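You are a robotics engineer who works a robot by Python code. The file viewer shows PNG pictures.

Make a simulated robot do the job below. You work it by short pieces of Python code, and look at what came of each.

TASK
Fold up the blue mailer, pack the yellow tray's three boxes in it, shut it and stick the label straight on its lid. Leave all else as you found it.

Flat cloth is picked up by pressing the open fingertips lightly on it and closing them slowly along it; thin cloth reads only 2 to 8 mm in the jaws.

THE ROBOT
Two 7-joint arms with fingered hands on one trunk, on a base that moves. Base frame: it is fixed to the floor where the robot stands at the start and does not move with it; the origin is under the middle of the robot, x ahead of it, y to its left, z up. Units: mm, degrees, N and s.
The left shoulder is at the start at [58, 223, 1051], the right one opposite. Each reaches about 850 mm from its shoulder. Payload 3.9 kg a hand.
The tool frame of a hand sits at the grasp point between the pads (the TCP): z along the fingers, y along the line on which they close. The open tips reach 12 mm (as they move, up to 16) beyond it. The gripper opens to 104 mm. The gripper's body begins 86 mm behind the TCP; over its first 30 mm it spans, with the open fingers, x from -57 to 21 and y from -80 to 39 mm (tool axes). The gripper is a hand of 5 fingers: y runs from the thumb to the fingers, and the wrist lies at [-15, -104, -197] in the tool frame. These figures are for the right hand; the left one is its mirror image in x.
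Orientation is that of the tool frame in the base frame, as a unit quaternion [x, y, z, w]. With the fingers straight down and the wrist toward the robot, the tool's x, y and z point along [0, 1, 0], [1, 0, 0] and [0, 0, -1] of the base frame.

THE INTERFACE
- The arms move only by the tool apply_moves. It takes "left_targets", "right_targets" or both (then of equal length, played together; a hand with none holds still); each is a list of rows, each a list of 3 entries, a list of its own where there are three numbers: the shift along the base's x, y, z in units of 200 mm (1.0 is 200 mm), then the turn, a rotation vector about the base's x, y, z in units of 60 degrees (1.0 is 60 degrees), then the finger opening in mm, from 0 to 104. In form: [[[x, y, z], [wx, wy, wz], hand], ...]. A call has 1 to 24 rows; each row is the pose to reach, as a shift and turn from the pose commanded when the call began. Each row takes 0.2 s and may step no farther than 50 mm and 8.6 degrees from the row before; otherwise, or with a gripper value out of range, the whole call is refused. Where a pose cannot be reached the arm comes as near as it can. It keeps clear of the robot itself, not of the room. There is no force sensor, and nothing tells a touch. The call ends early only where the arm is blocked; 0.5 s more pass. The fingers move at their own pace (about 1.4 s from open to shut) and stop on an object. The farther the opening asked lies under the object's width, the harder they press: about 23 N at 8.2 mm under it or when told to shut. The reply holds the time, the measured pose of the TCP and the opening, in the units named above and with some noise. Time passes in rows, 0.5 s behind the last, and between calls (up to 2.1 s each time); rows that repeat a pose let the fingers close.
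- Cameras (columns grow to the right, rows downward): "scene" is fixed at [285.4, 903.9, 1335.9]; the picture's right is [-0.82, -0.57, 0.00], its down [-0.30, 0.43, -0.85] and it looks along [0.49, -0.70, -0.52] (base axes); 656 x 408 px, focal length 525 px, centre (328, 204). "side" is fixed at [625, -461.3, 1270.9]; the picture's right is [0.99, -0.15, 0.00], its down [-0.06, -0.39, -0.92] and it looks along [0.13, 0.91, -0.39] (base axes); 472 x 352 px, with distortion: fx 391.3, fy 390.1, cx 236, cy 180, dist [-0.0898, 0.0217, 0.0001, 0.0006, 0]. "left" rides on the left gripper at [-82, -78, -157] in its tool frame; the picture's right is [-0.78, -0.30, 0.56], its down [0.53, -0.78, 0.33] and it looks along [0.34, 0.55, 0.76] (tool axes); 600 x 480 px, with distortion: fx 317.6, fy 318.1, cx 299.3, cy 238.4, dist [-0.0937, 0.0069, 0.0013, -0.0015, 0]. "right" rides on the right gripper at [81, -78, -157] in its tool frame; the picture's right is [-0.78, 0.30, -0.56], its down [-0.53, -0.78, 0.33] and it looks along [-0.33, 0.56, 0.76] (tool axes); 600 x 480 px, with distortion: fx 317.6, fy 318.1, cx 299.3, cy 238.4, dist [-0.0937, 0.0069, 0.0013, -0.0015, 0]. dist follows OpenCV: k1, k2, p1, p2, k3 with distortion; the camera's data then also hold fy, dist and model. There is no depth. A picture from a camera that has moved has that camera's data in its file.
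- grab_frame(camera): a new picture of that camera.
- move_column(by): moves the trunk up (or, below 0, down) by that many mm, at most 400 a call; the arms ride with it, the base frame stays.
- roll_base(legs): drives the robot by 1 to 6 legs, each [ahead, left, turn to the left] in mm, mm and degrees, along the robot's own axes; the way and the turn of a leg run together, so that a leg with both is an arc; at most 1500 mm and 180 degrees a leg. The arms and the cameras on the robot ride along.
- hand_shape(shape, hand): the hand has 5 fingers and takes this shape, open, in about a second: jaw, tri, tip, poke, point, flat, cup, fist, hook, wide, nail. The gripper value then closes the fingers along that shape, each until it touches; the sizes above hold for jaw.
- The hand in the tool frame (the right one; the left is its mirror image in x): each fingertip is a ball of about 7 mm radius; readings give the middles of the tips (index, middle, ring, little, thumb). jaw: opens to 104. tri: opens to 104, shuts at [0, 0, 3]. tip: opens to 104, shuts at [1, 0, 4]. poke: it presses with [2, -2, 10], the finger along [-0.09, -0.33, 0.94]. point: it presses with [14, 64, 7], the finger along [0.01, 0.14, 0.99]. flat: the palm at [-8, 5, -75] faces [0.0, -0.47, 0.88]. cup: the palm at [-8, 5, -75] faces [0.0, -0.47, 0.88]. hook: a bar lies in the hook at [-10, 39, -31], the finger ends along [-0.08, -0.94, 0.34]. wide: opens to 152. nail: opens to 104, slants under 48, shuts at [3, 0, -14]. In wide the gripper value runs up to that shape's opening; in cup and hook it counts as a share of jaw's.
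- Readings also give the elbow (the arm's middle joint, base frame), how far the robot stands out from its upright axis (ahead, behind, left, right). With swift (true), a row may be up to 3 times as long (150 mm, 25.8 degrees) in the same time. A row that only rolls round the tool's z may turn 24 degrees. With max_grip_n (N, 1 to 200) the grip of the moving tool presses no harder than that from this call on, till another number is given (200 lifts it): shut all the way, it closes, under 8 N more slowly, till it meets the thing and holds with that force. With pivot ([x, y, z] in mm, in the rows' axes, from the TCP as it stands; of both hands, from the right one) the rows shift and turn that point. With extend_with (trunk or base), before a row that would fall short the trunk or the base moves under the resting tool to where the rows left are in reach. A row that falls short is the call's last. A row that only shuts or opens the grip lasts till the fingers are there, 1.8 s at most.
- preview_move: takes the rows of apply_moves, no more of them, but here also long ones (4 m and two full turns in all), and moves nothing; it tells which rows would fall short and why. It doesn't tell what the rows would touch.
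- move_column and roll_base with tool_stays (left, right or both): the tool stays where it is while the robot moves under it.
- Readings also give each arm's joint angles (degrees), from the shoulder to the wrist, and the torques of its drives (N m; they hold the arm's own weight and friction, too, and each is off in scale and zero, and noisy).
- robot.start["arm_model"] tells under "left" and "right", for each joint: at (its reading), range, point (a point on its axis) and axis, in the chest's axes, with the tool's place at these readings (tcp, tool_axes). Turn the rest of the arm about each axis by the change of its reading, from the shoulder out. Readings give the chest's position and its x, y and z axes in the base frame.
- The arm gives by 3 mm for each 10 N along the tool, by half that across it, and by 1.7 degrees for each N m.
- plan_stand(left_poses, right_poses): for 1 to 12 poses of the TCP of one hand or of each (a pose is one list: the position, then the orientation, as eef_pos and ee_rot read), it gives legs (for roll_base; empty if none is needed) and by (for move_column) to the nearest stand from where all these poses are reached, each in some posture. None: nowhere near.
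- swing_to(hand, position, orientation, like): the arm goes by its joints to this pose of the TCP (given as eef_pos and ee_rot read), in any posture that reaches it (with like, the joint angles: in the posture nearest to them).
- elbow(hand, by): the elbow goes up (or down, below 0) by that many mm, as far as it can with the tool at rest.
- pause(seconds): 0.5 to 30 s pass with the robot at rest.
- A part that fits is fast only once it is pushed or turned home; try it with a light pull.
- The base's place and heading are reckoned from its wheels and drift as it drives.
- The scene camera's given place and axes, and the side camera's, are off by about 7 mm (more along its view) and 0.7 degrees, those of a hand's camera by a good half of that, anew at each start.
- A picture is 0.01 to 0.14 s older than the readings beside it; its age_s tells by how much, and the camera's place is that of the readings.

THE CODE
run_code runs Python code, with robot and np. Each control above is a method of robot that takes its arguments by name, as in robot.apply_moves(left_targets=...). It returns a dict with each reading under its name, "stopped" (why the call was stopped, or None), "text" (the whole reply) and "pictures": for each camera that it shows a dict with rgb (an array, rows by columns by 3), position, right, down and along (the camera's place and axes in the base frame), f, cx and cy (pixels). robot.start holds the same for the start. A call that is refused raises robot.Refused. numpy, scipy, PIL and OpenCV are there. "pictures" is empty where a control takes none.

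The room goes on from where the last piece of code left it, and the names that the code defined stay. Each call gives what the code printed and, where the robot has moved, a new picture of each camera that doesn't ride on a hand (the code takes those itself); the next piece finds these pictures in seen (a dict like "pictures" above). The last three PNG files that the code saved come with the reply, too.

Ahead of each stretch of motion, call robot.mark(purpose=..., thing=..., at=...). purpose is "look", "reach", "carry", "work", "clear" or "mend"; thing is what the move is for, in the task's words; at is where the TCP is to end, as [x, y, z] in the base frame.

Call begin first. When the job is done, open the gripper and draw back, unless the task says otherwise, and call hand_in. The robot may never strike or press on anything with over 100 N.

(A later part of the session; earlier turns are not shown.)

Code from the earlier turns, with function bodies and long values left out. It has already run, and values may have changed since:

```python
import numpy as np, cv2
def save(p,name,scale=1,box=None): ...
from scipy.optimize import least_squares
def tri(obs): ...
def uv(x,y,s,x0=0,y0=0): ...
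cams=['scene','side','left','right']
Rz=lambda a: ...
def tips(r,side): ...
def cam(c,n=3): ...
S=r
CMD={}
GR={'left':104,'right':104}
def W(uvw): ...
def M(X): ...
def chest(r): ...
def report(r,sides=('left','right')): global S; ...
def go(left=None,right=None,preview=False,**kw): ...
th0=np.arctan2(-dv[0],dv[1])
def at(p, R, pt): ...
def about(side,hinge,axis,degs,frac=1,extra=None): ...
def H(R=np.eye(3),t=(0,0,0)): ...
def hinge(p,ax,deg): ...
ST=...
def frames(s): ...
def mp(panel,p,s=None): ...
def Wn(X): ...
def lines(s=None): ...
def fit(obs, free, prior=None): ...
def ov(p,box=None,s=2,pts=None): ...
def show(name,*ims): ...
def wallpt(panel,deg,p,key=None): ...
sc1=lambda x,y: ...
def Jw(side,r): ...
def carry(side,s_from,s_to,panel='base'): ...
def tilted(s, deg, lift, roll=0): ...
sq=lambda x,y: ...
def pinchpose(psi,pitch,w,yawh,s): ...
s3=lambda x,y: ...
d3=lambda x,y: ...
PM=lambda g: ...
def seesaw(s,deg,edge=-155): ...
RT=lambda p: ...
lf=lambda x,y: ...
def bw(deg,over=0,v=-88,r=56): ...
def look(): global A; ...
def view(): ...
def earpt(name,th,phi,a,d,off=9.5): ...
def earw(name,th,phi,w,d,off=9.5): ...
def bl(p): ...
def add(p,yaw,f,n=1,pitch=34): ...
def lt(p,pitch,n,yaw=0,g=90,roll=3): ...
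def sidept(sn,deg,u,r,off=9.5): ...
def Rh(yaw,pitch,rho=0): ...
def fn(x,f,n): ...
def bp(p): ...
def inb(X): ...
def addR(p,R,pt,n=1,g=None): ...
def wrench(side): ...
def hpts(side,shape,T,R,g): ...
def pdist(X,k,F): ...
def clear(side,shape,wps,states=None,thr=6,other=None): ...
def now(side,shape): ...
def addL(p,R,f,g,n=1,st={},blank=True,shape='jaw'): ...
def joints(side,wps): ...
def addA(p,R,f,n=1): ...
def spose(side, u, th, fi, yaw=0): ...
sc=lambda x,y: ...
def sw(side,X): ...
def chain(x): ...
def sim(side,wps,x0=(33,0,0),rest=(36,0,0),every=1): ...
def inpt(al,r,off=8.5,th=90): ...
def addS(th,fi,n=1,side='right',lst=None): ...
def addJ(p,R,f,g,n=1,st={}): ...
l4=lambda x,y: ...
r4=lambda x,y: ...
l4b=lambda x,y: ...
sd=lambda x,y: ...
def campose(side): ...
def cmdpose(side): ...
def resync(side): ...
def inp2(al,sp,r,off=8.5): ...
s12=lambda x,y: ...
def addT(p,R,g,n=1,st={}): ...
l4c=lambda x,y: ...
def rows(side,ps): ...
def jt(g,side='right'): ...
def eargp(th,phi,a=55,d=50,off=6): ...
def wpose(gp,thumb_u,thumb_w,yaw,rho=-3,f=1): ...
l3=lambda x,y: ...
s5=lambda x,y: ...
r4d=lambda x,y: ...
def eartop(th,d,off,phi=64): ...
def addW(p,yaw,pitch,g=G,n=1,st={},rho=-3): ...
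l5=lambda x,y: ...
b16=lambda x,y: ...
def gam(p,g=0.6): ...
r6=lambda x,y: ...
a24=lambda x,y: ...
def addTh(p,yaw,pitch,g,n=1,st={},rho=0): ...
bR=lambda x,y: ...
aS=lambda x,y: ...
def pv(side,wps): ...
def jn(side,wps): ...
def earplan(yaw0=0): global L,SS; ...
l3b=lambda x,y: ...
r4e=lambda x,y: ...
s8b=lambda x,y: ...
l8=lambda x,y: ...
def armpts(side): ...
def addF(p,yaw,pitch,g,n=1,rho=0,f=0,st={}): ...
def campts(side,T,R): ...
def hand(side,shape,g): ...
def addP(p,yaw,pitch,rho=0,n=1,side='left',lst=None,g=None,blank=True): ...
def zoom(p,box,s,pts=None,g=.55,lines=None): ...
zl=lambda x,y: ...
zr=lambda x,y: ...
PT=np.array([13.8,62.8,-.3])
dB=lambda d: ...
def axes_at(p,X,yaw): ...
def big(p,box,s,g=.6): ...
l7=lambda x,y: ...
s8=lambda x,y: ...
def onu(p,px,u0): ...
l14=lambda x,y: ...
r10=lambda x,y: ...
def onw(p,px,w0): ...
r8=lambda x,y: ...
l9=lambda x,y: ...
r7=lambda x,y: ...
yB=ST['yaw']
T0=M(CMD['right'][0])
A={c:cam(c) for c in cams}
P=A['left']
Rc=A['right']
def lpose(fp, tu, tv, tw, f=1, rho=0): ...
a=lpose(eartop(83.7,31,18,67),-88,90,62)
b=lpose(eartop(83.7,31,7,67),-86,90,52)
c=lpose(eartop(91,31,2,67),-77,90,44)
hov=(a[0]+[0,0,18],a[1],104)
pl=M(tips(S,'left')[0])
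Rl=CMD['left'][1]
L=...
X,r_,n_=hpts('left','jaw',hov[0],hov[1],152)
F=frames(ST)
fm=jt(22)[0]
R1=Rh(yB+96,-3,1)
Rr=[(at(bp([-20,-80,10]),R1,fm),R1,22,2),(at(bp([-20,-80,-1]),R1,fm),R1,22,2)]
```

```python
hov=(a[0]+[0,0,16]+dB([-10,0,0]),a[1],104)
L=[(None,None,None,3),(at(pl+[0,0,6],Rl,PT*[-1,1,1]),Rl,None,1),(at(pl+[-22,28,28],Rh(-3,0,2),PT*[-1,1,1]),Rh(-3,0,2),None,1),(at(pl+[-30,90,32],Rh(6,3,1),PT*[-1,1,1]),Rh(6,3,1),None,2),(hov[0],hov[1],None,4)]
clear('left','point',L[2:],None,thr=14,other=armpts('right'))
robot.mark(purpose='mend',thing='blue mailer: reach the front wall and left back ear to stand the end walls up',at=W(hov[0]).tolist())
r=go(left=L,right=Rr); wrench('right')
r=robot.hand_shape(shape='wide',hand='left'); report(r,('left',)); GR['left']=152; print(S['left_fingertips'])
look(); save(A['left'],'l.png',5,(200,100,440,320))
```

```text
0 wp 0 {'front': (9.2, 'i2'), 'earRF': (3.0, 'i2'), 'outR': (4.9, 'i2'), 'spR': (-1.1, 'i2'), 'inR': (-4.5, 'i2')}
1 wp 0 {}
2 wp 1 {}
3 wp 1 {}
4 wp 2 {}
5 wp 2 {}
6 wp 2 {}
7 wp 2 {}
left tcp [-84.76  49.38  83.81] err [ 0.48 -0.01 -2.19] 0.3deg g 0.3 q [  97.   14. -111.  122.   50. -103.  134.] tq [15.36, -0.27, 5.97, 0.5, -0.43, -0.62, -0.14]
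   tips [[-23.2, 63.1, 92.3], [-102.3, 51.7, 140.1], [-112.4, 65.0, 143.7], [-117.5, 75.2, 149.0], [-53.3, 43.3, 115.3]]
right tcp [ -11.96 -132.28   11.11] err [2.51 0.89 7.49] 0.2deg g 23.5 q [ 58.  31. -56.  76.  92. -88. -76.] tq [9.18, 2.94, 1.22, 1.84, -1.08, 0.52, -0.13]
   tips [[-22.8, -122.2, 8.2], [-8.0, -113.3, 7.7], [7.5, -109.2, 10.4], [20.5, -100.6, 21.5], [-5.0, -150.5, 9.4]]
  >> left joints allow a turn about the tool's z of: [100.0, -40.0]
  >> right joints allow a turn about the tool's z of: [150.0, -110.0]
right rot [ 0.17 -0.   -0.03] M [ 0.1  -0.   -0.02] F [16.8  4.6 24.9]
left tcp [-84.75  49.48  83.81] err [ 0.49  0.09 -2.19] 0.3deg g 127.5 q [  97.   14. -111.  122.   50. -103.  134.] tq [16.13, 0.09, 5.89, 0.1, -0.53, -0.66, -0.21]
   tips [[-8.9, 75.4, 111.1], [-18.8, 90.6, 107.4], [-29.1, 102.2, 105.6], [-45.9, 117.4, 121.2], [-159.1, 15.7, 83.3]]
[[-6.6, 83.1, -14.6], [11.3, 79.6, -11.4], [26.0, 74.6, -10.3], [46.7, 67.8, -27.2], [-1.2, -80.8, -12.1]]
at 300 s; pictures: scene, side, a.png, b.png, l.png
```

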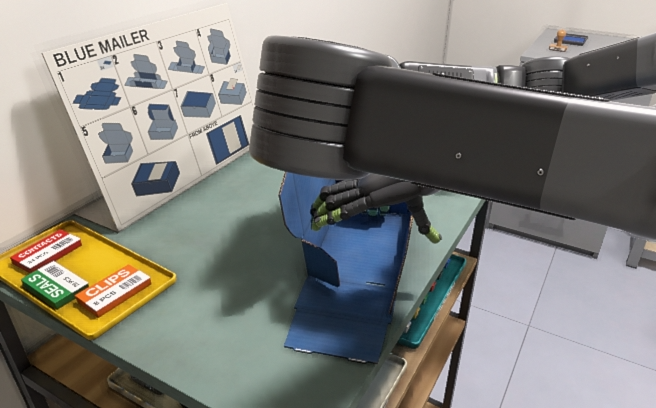

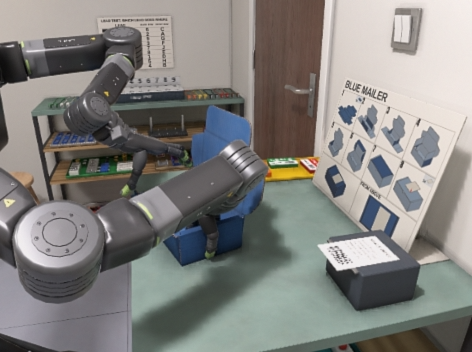

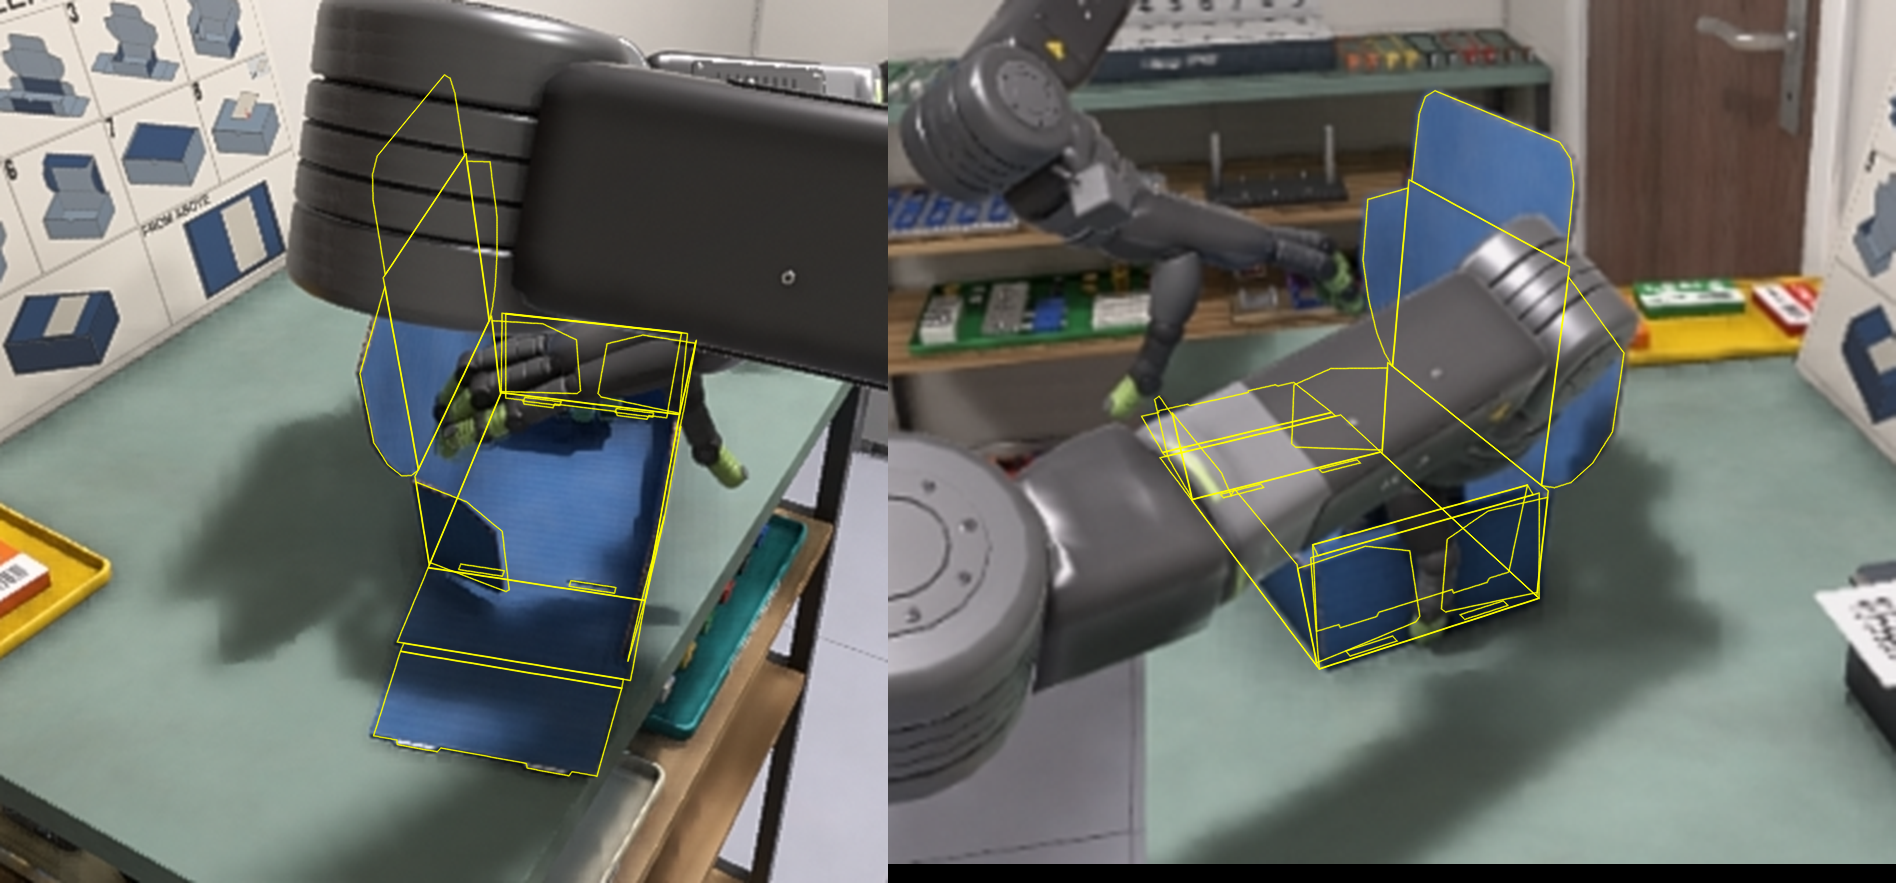

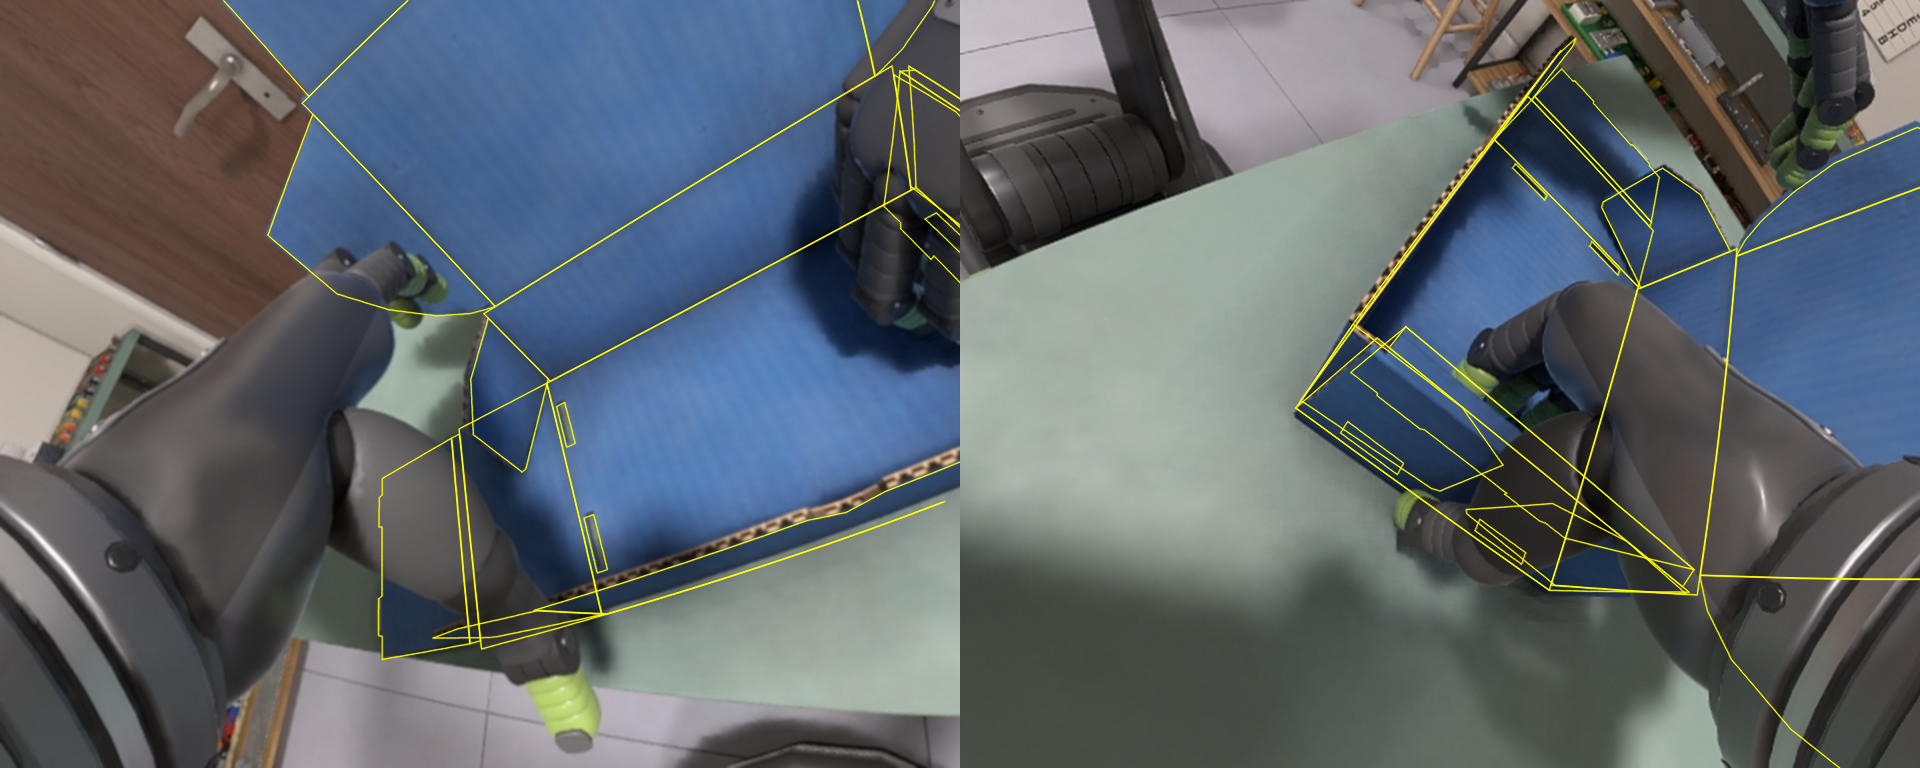

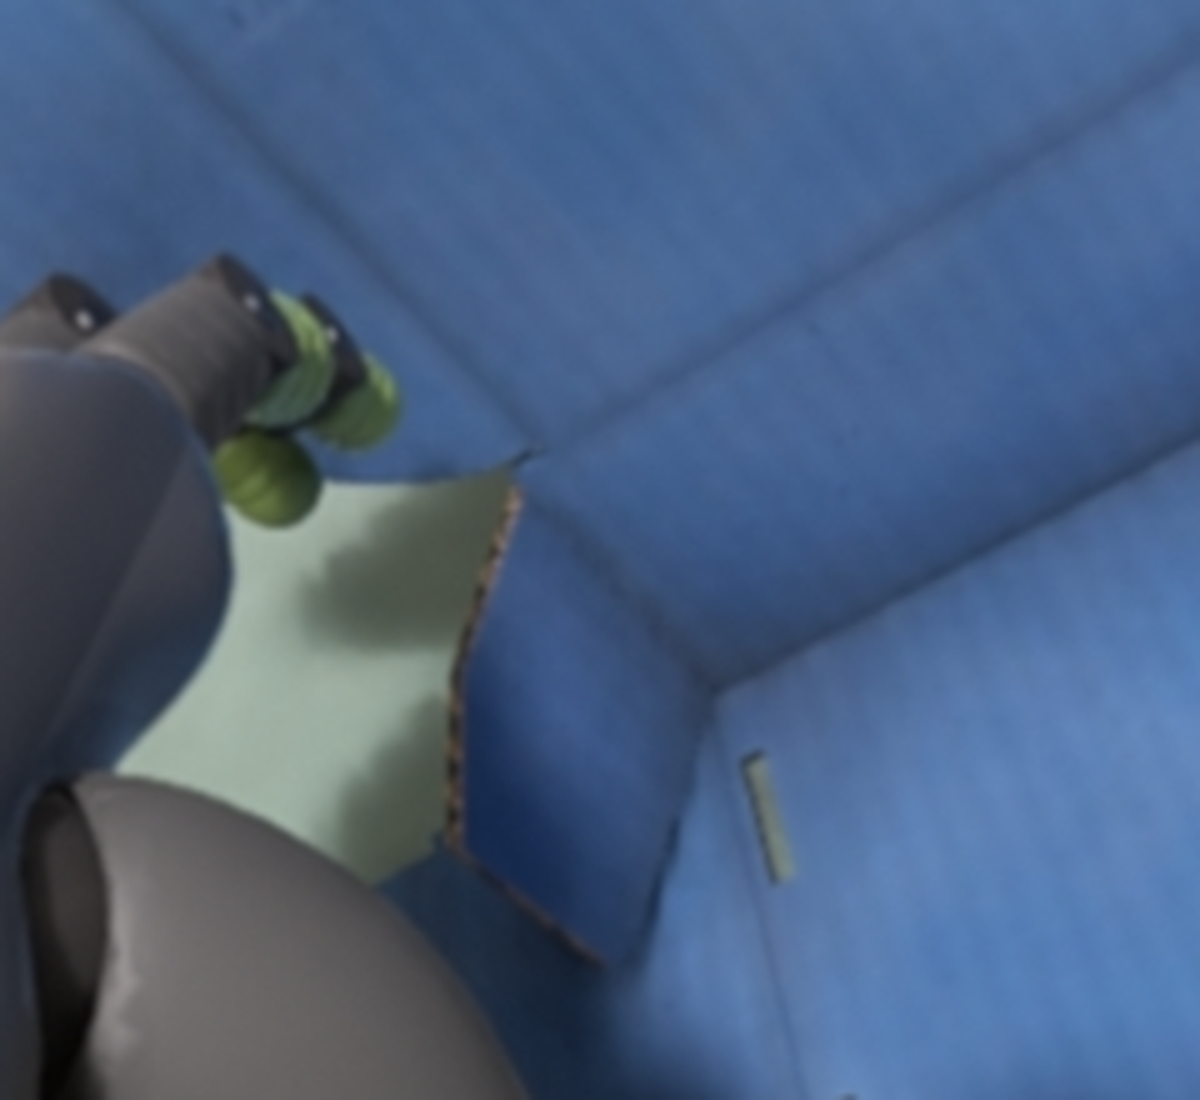

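```python
P=A['left']; Rc=A['right']; Sc=A['scene']; l5=lambda x,y:np.array(uv(x,y,5,200,100))
obs=[(P,l5(516,487),'earLB',(131.5,104.5,-1)),(P,l5(458,668),'earLB',(129.5,142.5,-1)),(P,l5(453,845),'earLB',(116.5,166.7,-1)),(P,l5(605,963),'earLB',(73,166.7,-1)),(P,l5(714,692),'base',(68,107)),(P,l5(768,818),'base',(35,101.7)),(P,l5(540,452),'back',(135.5,97)),(P,b16(596,543),'base',(-35,101.7)),(P,b16(808,514),'front',(-134,11,-1)),(P,b16(888,478),'front',(-134,-11,-1)),(P,b16(268,235),'dustL',(236,155.3)),(P,b16(383,658),'inL',(-60,248)),(P,b16(875,75),'back',(135.5,-97))][:-1]
ST0=dict(ST); fit(obs,['u','v','yaw','front','back','earLB']); yB=ST['yaw']
for nm,px in(('crease a',(714,692)),('crease b',(805,1100)),('slot',(742,758)),('slot',(762,750)),('slot',(773,885)),('slot',(793,878))): print(nm,onw(P,l5(*px),0))
print(inb(M(tips(S,'left'))).round(1).tolist()); print(inb(M(tips(S,'right'))).round(1).tolist())
X,e=tri([(P,l5(458,668)),(Sc,a24(472,503))]); print(inb(M(X)).round(1),e,inb(mp('earLB',(129.5,142.5,-1))).round(1))
show('z.png',big(Rc,(205,180,300,275),9),big(P,(500,90,600,230),6,.4))
```

```text
{'u': -27.9, 'v': -36.6, 'yaw': 17.4, 'front': 84.5, 'back': 83.1, 'earLB': 63.0} res [[0.6, 0.1], [-1.0, 1.9], [0.2, 0.5], [0.4, 0.5], [-1.5, -0.0], [-0.2, 0.1], [0.9, -0.5], [0.3, -2.5], [0.5, -1.5], [-0.9, 2.0], [0.1, -1.6], [0.4, 0.9]]
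crease a [ 67.1 105.5   0. ]
crease b [-18.1 108.    0. ]
slot [ 49.8 103.4   0. ]
slot [49.3 99.1  0. ]
slot [ 21.7 103.9   0. ]
slot [21.3 99.9  0. ]
[[51.6, 101.2, 111.1], [46.7, 118.7, 107.4], [40.4, 132.8, 105.6], [28.9, 152.3, 121.2], [-109.6, 89.2, 83.3]]
[[-20.8, -83.2, 8.2], [-4.0, -79.1, 7.7], [12.1, -79.8, 10.4], [27.1, -75.5, 21.5], [-12.3, -115.5, 9.4]]
[[ 37.4 119.8  67. ]] [3.2, 3.2] [[ 42.3 122.6  65.1]]
at 300 s; pictures: z.png
```

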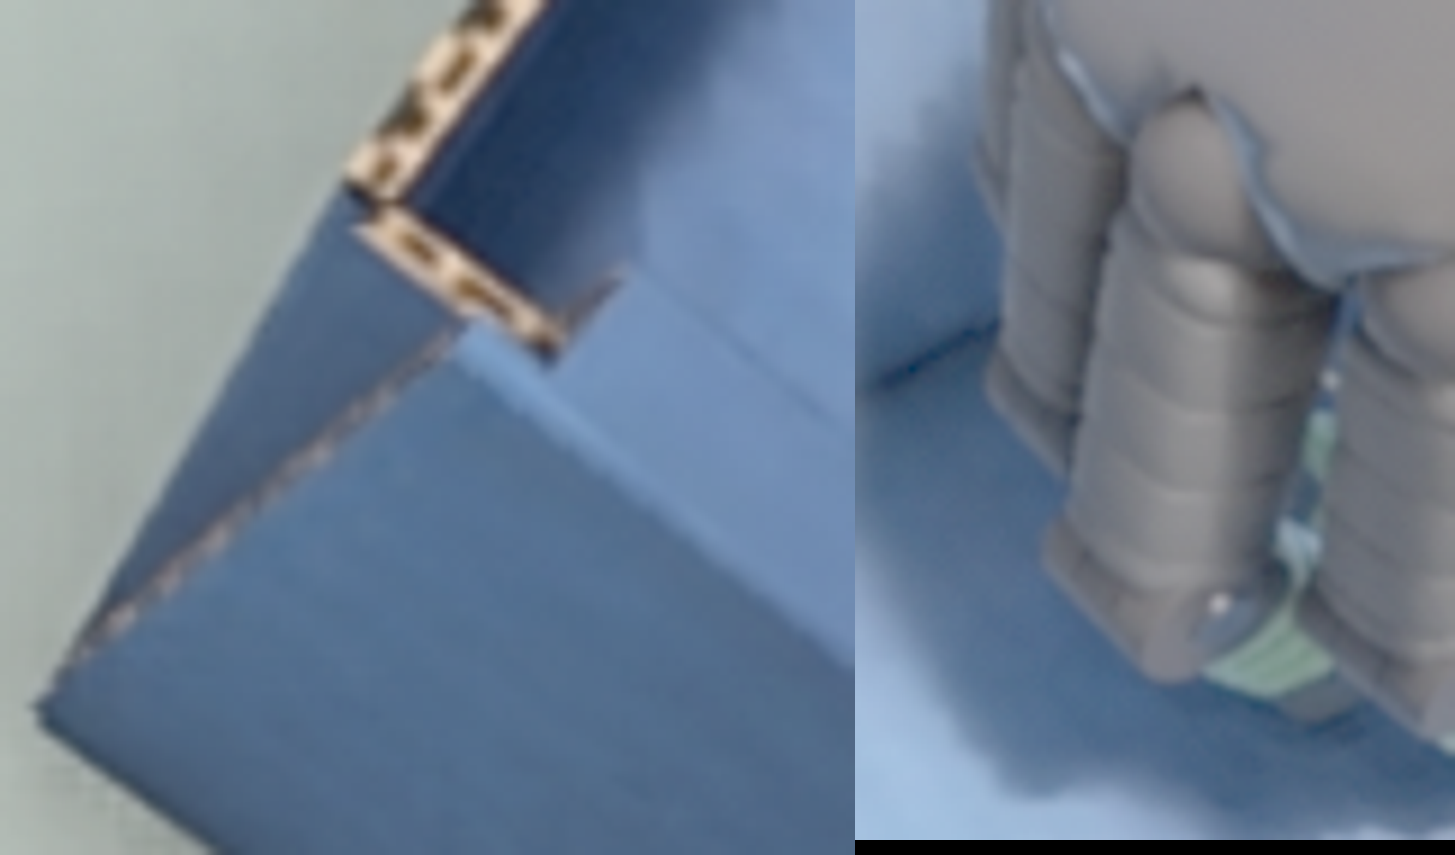

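```python
e0=ST['earLB']; b0=ST['back']
a=lpose(eartop(b0,30,15,e0)+[-.5,-.5,0],-88,90,60); L=[(a[0]+[0,0,10],a[1],a[2],2),(a[0],a[1],a[2],2)]
clear('left','jaw',L,None,thr=12)
robot.mark(purpose='reach',thing='blue mailer: front wall and left back ear',at=W(a[0]).tolist())
r=go(left=L); print(S['left_fingertips']); print(inb(M(tips(S,'left'))).round(1).tolist())
A={c:cam(c) for c in cams}; P=A['left']; Sc=A['scene']
pts=[tips(S,'left')[1]]+[W(bp(eartop(b0,d,0,e0))) for d in (0,30,38)]
show('z.png',zoom(P,(220,140,360,300),6,pts),zoom(Sc,(285,205,365,295),11,pts))
```

```text
yaw 7.3 pitch 8.6 g 128.2 [[52.5, 101.1, 80.7], [50.7, 118.5, 79.5], [48.7, 134.1, 83.0], [-88.0, 90.0, 60.0]]
0 wp 0 {}
1 wp 0 {'front': (4.9, 't2')}
2 wp 1 {'front': (4.2, 't2'), 'earLF': (11.1, 't2'), 'earLB': (11.9, 'm2')}
3 wp 1 {'front': (3.2, 't2'), 'earLF': (10.3, 't2'), 'earLB': (6.9, 'm2')}
left tcp [-72.87  51.07  67.31] err [ 0.23 -1.45  0.43] 0.4deg g 129.0 q [  95.   14. -112.  119.   48. -102.  134.] tq [16.24, -0.36, 5.97, 0.59, -0.49, -0.59, -0.14]
   tips [[-7.1, 74.4, 82.6], [-14.0, 90.1, 81.2], [-20.8, 104.7, 84.2], [-33.8, 116.8, 103.5], [-137.7, 20.3, 61.7]]
right tcp [ -11.96 -132.28   11.11] err [2.51 0.89 7.49] 0.2deg g 23.6 q [ 58.  31. -56.  76.  92. -88. -76.] tq [8.63, 2.82, 0.66, 2.54, -1.02, 0.52, -0.14]
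   tips [[-22.8, -122.2, 8.2], [-8.0, -113.3, 7.7], [7.5, -109.2, 10.4], [20.5, -100.6, 21.5], [-5.0, -150.5, 9.4]]
  >> left joints allow a turn about the tool's z of: [100.0, -50.0]
[[-6.5, 71.0, -4.5], [10.7, 71.1, -3.2], [26.8, 71.5, -6.3], [43.1, 67.8, -26.5], [-0.7, -71.8, -5.3]]
[[53.1, 99.7, 82.6], [51.2, 116.8, 81.2], [49.0, 132.8, 84.2], [40.3, 148.2, 103.5], [-87.8, 87.3, 61.7]]
at 301 s; pictures: scene, side, z.png
```

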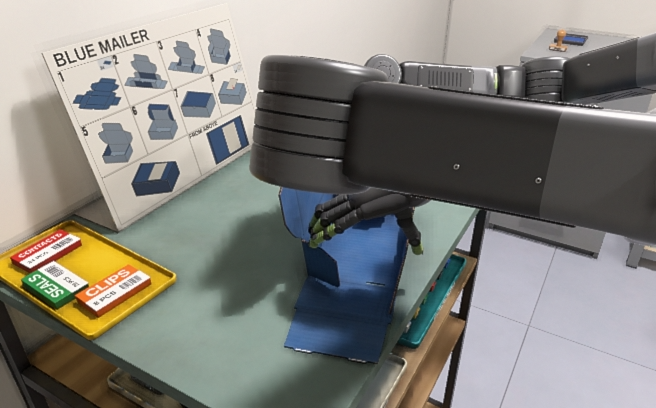

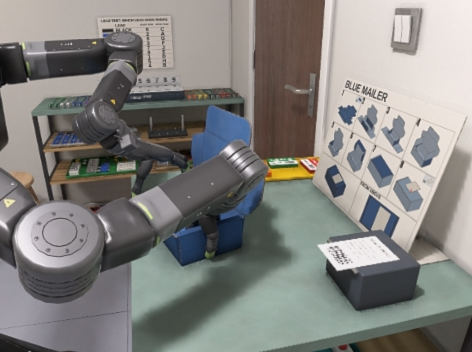

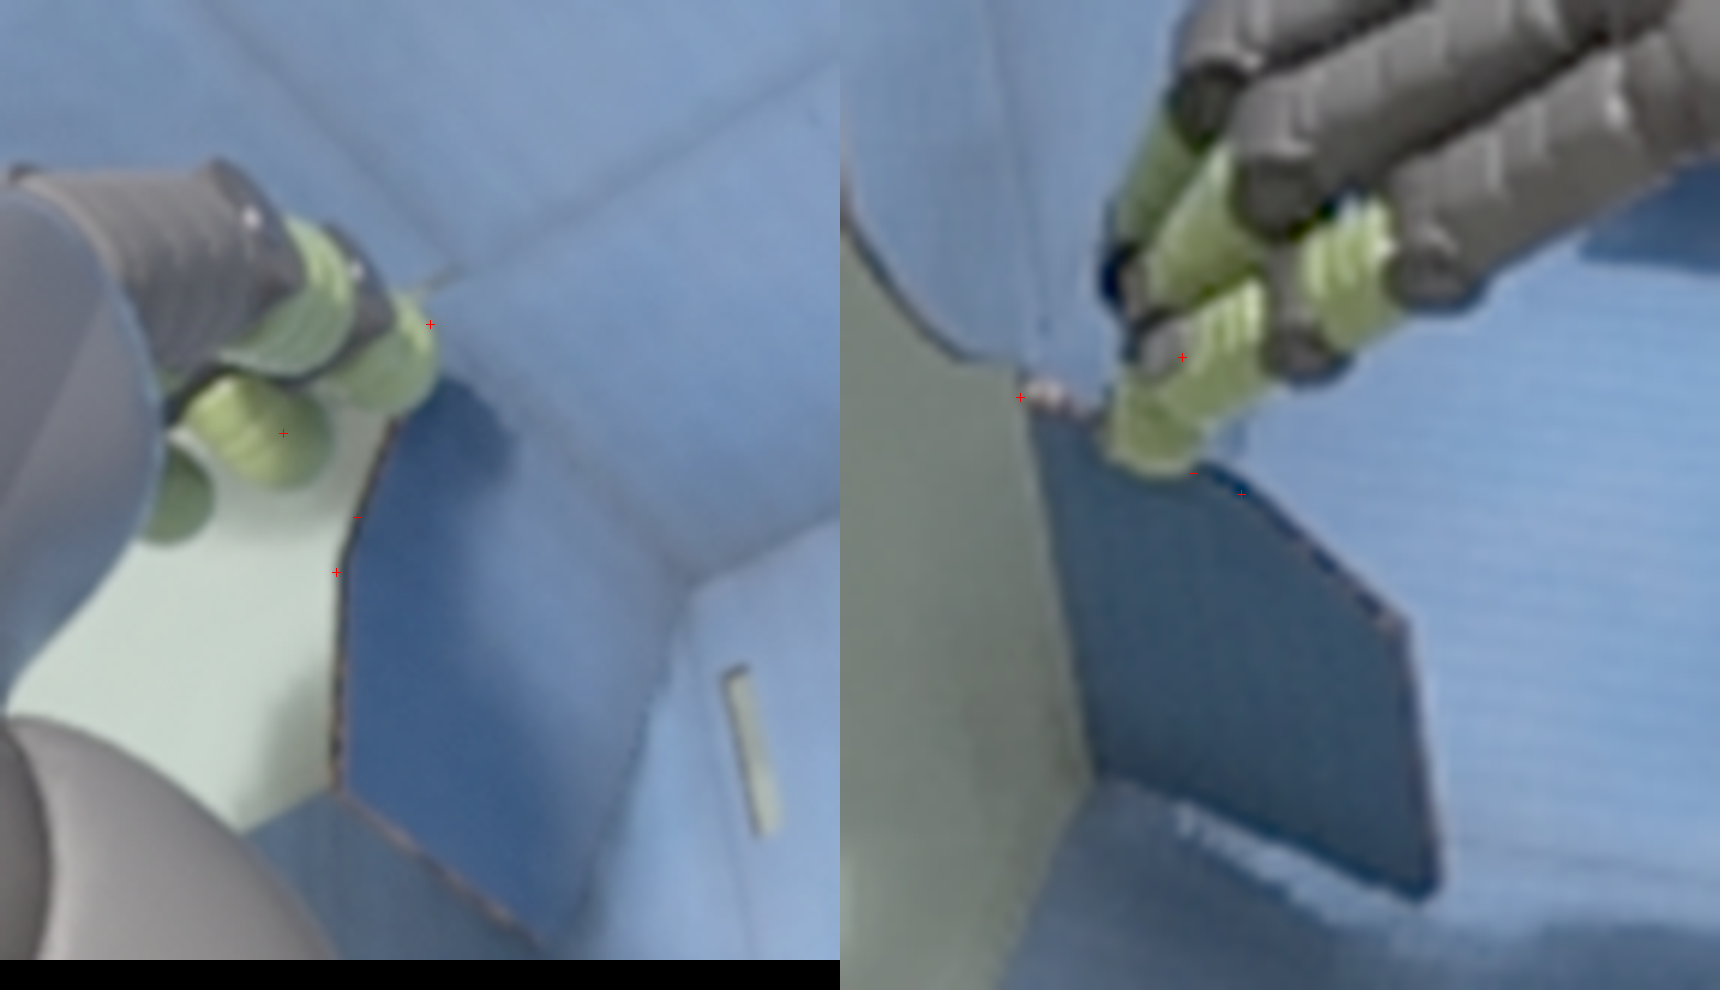

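```python
L=[]
for fp,tu,tw in(([50.7,118,70],-87,51),([49.2,118,68],-84.5,50),([47.4,118,66.5],-82,49),([45.6,118,65.3],-79.5,48),([43.8,118,64.3],-77,47),([42,118,63.3],-74.5,46)):
    L.append(lpose(fp,tu,90,tw)+(1,))
L[0]=(L[0][0],L[0][1],GR['left'],2); L.append((None,None,None,1))
robot.mark(purpose='work',thing='blue mailer: hold the front and back walls upright',at=W(L[-2][0]).tolist())
r=go(left=L); print(S['left_fingertips']); print(inb(M(tips(S,'left'))).round(1).tolist()); wrench('left'); wrench('right')
look(); P=A['left']; Rc=A['right']; Sc=A['scene']; Sd=A['side']
show('z.png',zoom(P,(220,140,360,300),6),big(Rc,(205,180,300,275),9))
```

```text
yaw 7.1 pitch 8.5 g 127.0 [[52.4, 100.6, 71.1], [50.7, 118.0, 70.0], [48.7, 133.7, 73.5], [-87.0, 90.0, 51.0]]
yaw 7.3 pitch 8.3 g 122.9 [[51.0, 100.7, 69.1], [49.2, 118.0, 68.0], [47.2, 133.9, 71.6], [-84.5, 90.0, 50.0]]
yaw 7.5 pitch 8.4 g 118.5 [[49.3, 100.8, 67.6], [47.4, 118.0, 66.5], [45.4, 134.1, 70.2], [-82.0, 90.0, 49.0]]
yaw 7.8 pitch 8.6 g 114.2 [[47.7, 100.9, 66.4], [45.6, 118.0, 65.3], [43.6, 134.4, 69.1], [-79.5, 90.0, 48.0]]
yaw 8.0 pitch 8.9 g 109.9 [[46.0, 101.0, 65.3], [43.8, 118.0, 64.3], [41.7, 134.6, 68.2], [-77.0, 90.0, 47.0]]
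yaw 8.3 pitch 9.2 g 105.6 [[44.3, 101.1, 64.3], [42.0, 118.0, 63.3], [39.9, 134.8, 67.4], [-74.5, 90.0, 46.0]]
left tcp [-71.26  52.34  57.21] err [ 0.79 -0.44 -0.23] 0.3deg g 104.8 q [  94.   13. -114.  118.   47. -101.  135.] tq [15.75, 0.18, 6.13, 0.33, -0.51, -0.58, -0.15]
   tips [[-16.2, 72.5, 64.9], [-22.5, 88.4, 62.5], [-28.9, 102.6, 66.0], [-41.3, 114.9, 85.6], [-129.0, 24.3, 47.3]]
right tcp [ -11.36 -132.33   11.11] err [3.1  0.84 7.49] 0.4deg g 23.2 q [ 58.  30. -56.  76.  92. -88. -76.] tq [7.67, 3.87, 0.75, 2.52, -0.98, 0.16, -0.17]
   tips [[-21.9, -121.8, 7.3], [-7.4, -113.4, 7.8], [8.2, -109.3, 10.5], [21.1, -100.7, 21.7], [-5.1, -151.4, 8.8]]
  >> left joints allow a turn about the tool's z of: [100.0, -50.0]
[[-5.7, 58.8, 1.6], [11.3, 59.7, 4.0], [26.9, 60.6, 0.6], [43.3, 57.9, -19.8], [-0.2, -64.9, -0.3]]
[[43.8, 100.7, 64.9], [42.6, 117.7, 62.5], [40.7, 133.2, 66.0], [32.5, 148.7, 85.6], [-78.2, 88.4, 47.3]]
left rot [-0.33  0.05  0.02] M [-0.19  0.03  0.01] F [ 5.1 -3.  -0.5]
right rot [ 0.32 -0.21 -0.13] M [ 0.19 -0.13 -0.08] F [20.9  4.4 25. ]
at 303 s; pictures: scene, side, a.png, b.png, z.png
```

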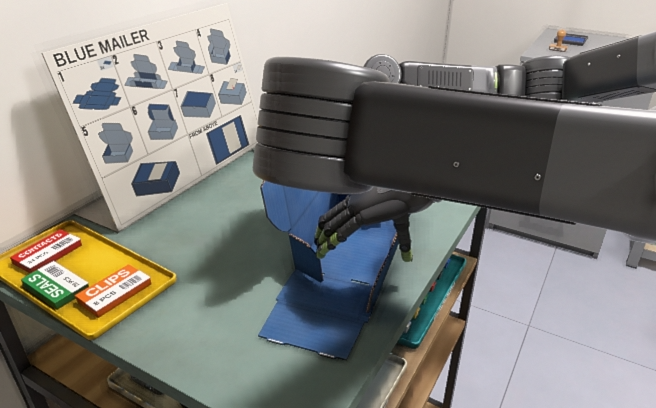

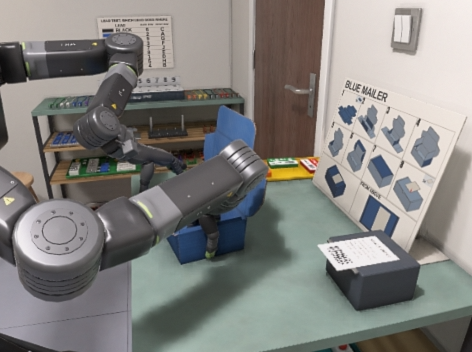

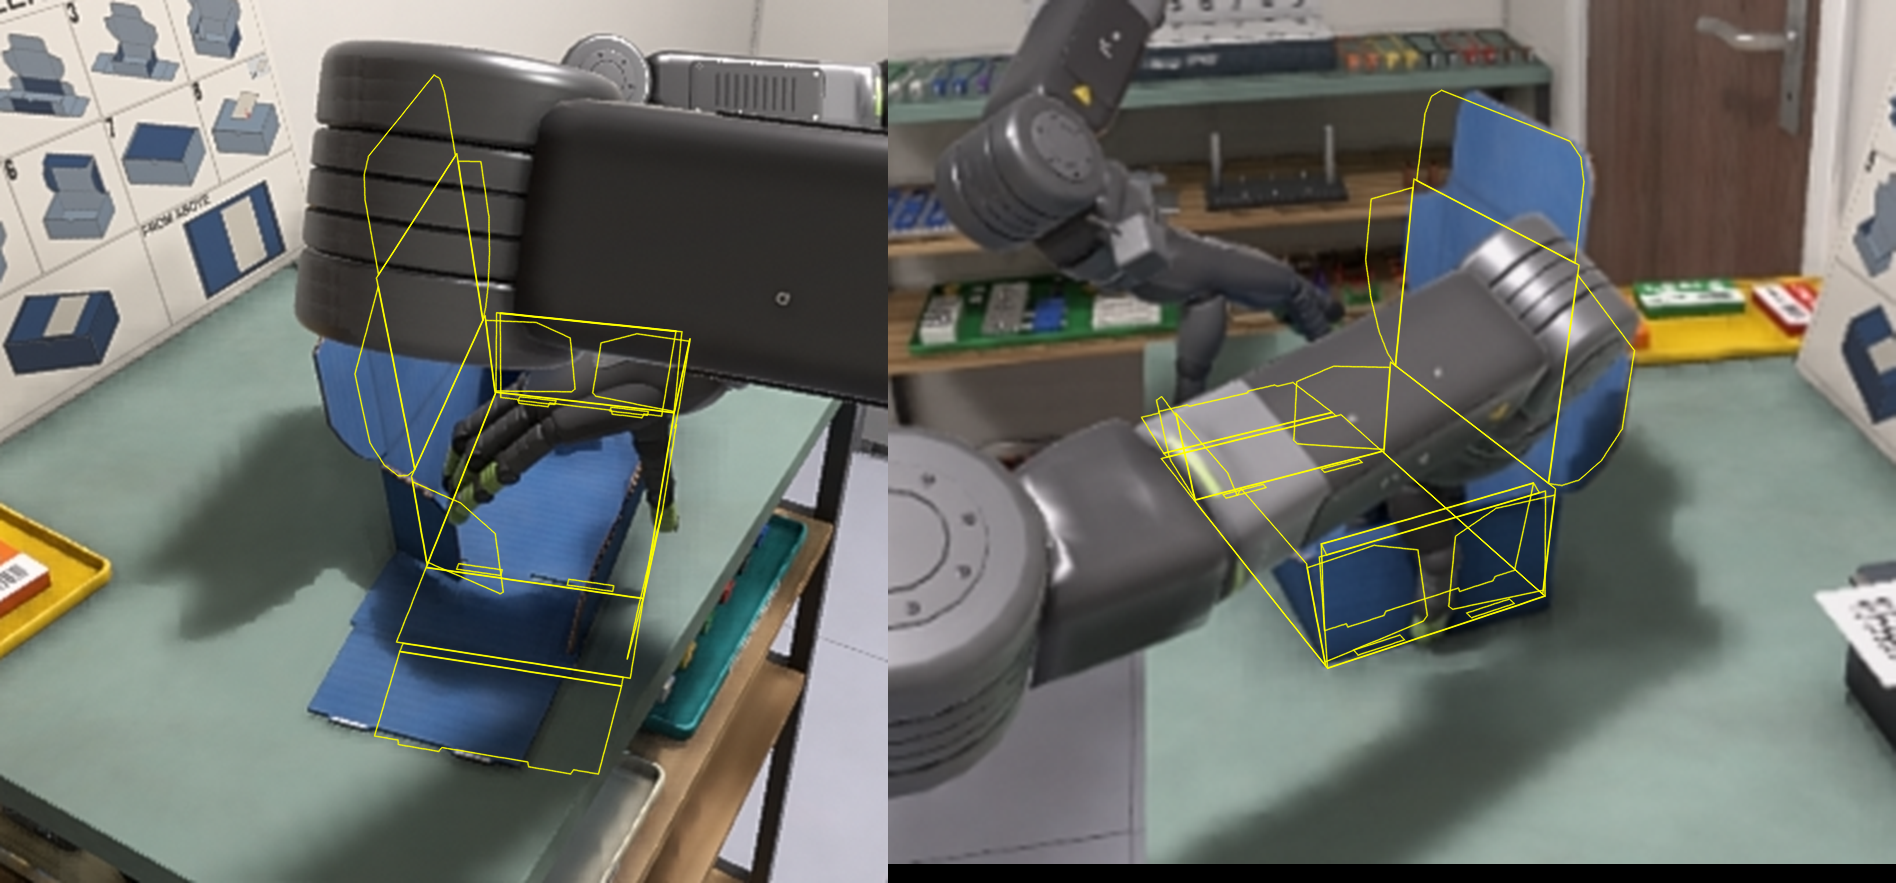

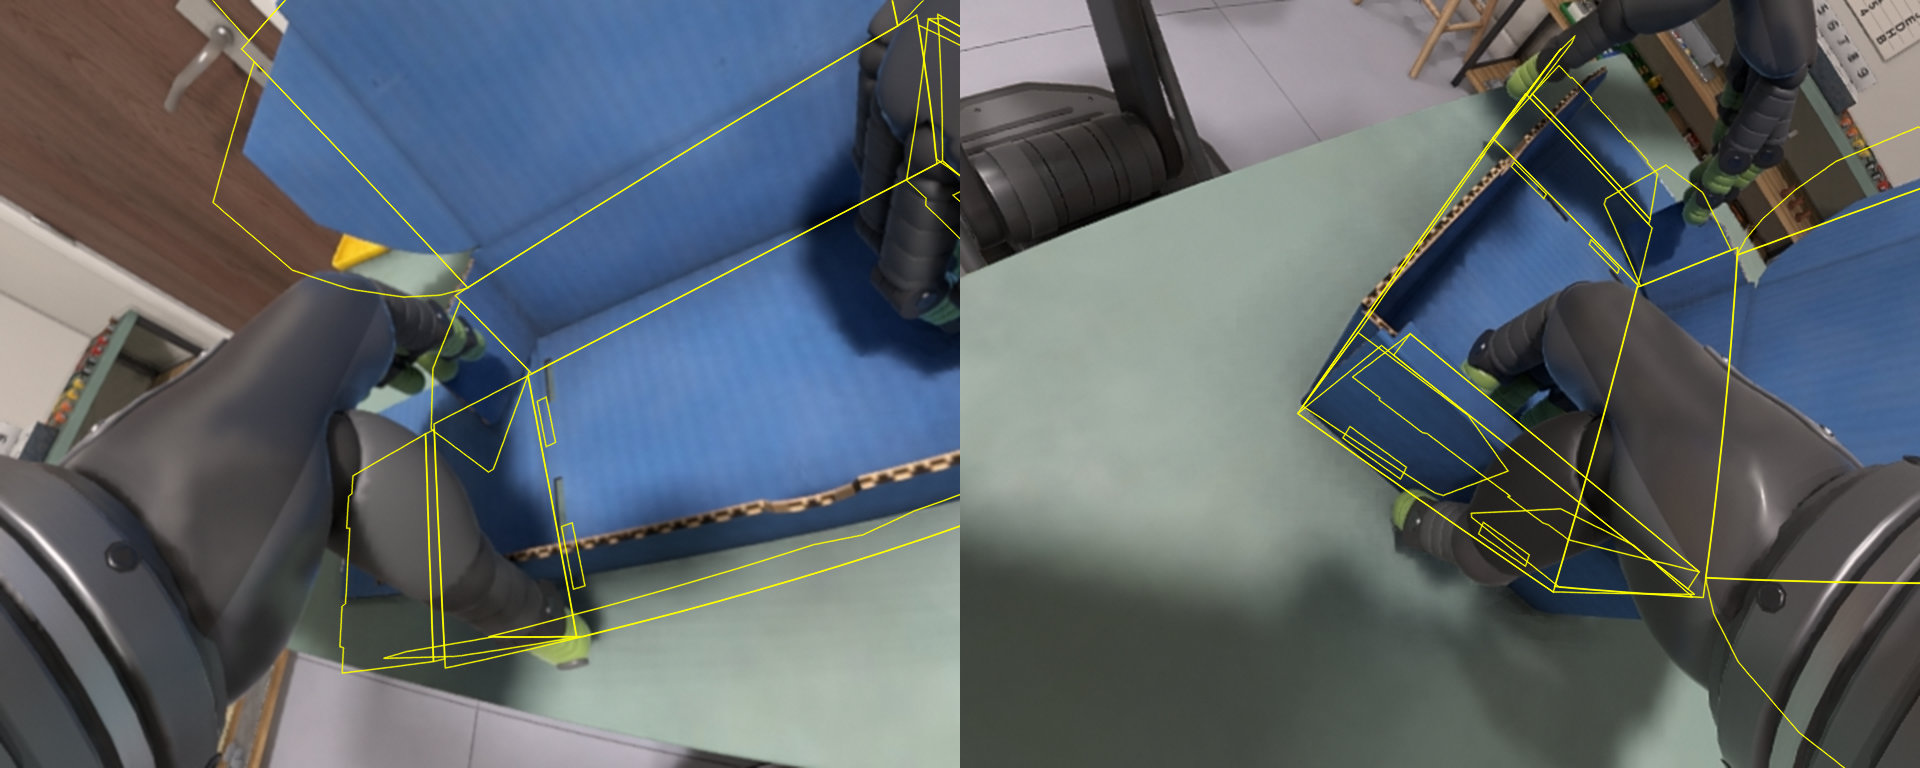

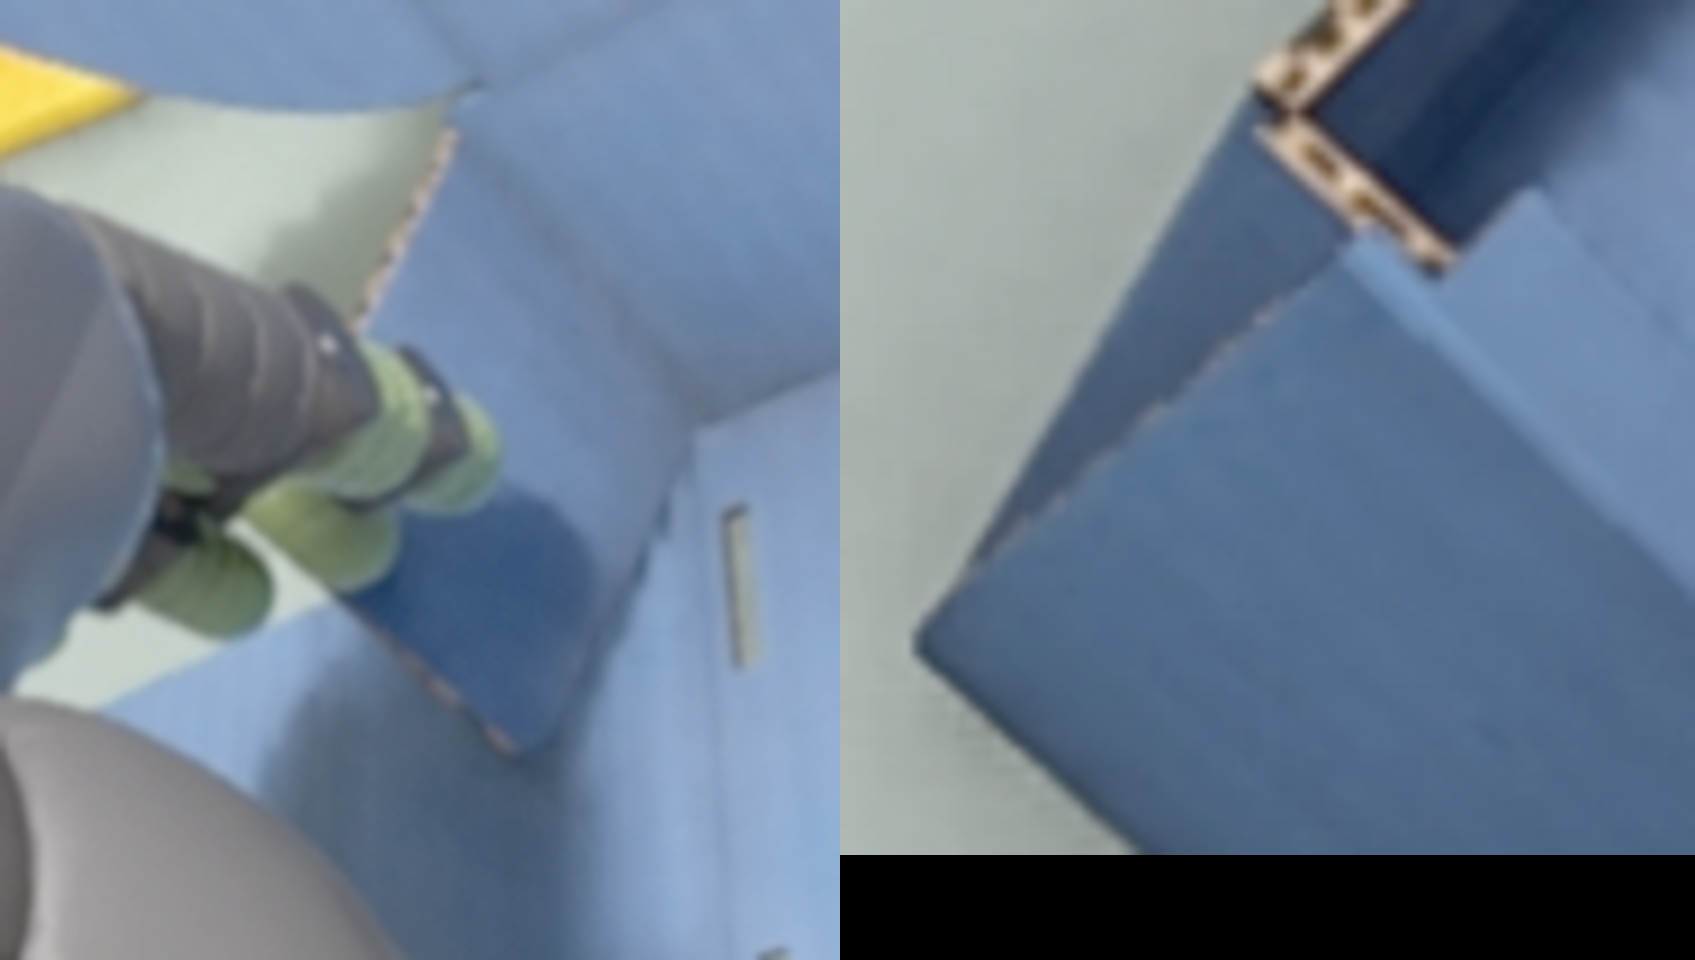

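```python
l6=lambda x,y:np.array(uv(x,y,6,220,140))
obs=[(P,l6(452,128),'earLB',(131.5,104.5,-1)),(P,l6(517,755),'earLB',(73,166.7,-1)),(P,l6(692,430),'base',(68,107)),(P,l6(742,586),'base',(35,101.7)),(P,l6(484,83),'back',(135.5,97)),(P,b16(765,505),'front',(-134,11,-1)),(P,b16(858,483),'front',(-134,-11,-1)),(P,b16(243,154),'dustL',(236,155.3)),(P,b16(347,598),'inL',(-60,248))]
ST1=dict(ST); fit(obs,['u','v','yaw','front','back','earLB']); STL=dict(ST)
r9=lambda x,y:np.array(uv(x-840,y,9,205,180))
obs2=[(Rc,r9(1254,82),'front',(-134,-104.5,-2)),(Rc,r9(1340,258),'outR',(-68,-176,-2)),(Rc,r9(912,645),'outR',(-68,-107,-2)),(Sd,aS(1549,607),'outR',(68,-107,-2)),(Sd,aS(1322,666),'outR',(-68,-107,-2)),(Sc,a24(306,710),'inL',(60,248)),(Sc,a24(524,768),'inL',(-60,248)),(Sc,a24(552,579),'base',(-35,101.7)),(Sc,a24(383,462),'back',(135.5,104.5))]
fit(obs+obs2,['u','v','yaw','front','back','earLB']); yB=ST['yaw']
print(inb(M(tips(S,'left'))).round(1).tolist()); print(inb(M(tips(S,'right'))).round(1).tolist())
STA=dict(ST); ST.update(STL); print(inb(M(tips(S,'left'))).round(1).tolist()); ST.update(STA)
```

```text
{'u': -16.1, 'v': -34.7, 'yaw': 10.9, 'front': 84.3, 'back': 84.1, 'earLB': 63.5} res [[0.2, 1.2], [0.1, -0.5], [-0.0, -1.5], [-0.7, 0.1], [0.3, 0.9], [-0.6, 0.2], [1.0, -0.3], [-0.1, -0.9], [-3.5, 0.2]]
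{'u': -16.8, 'v': -35.5, 'yaw': 10.7, 'front': 84.8, 'back': 84.3, 'earLB': 62.6} res [[1.1, 1.4], [0.0, -0.2], [0.8, -1.4], [0.1, 0.3], [1.2, 1.1], [0.5, 0.6], [2.3, 0.3], [0.0, -0.8], [-3.2, 0.2], [3.3, 0.5], [5.2, -2.5], [0.2, -0.6], [0.7, -0.2], [-0.2, -0.5], [1.7, -0.5], [-1.8, -1.2], [0.3, 0.7], [-0.2, -0.6]]
[[20.6, 106.0, 64.9], [17.4, 122.7, 62.5], [13.7, 137.9, 66.0], [3.8, 152.3, 85.6], [-99.1, 79.5, 47.3]]
[[-21.0, -83.9, 7.3], [-5.1, -78.3, 7.8], [10.9, -77.2, 10.5], [25.2, -71.1, 21.7], [-10.0, -116.1, 8.8]]
[[20.1, 105.3, 64.9], [17.0, 122.1, 62.5], [13.3, 137.3, 66.0], [3.4, 151.7, 85.6], [-99.7, 79.3, 47.3]]
at 303 s; pictures: none, as the robot has not moved
```

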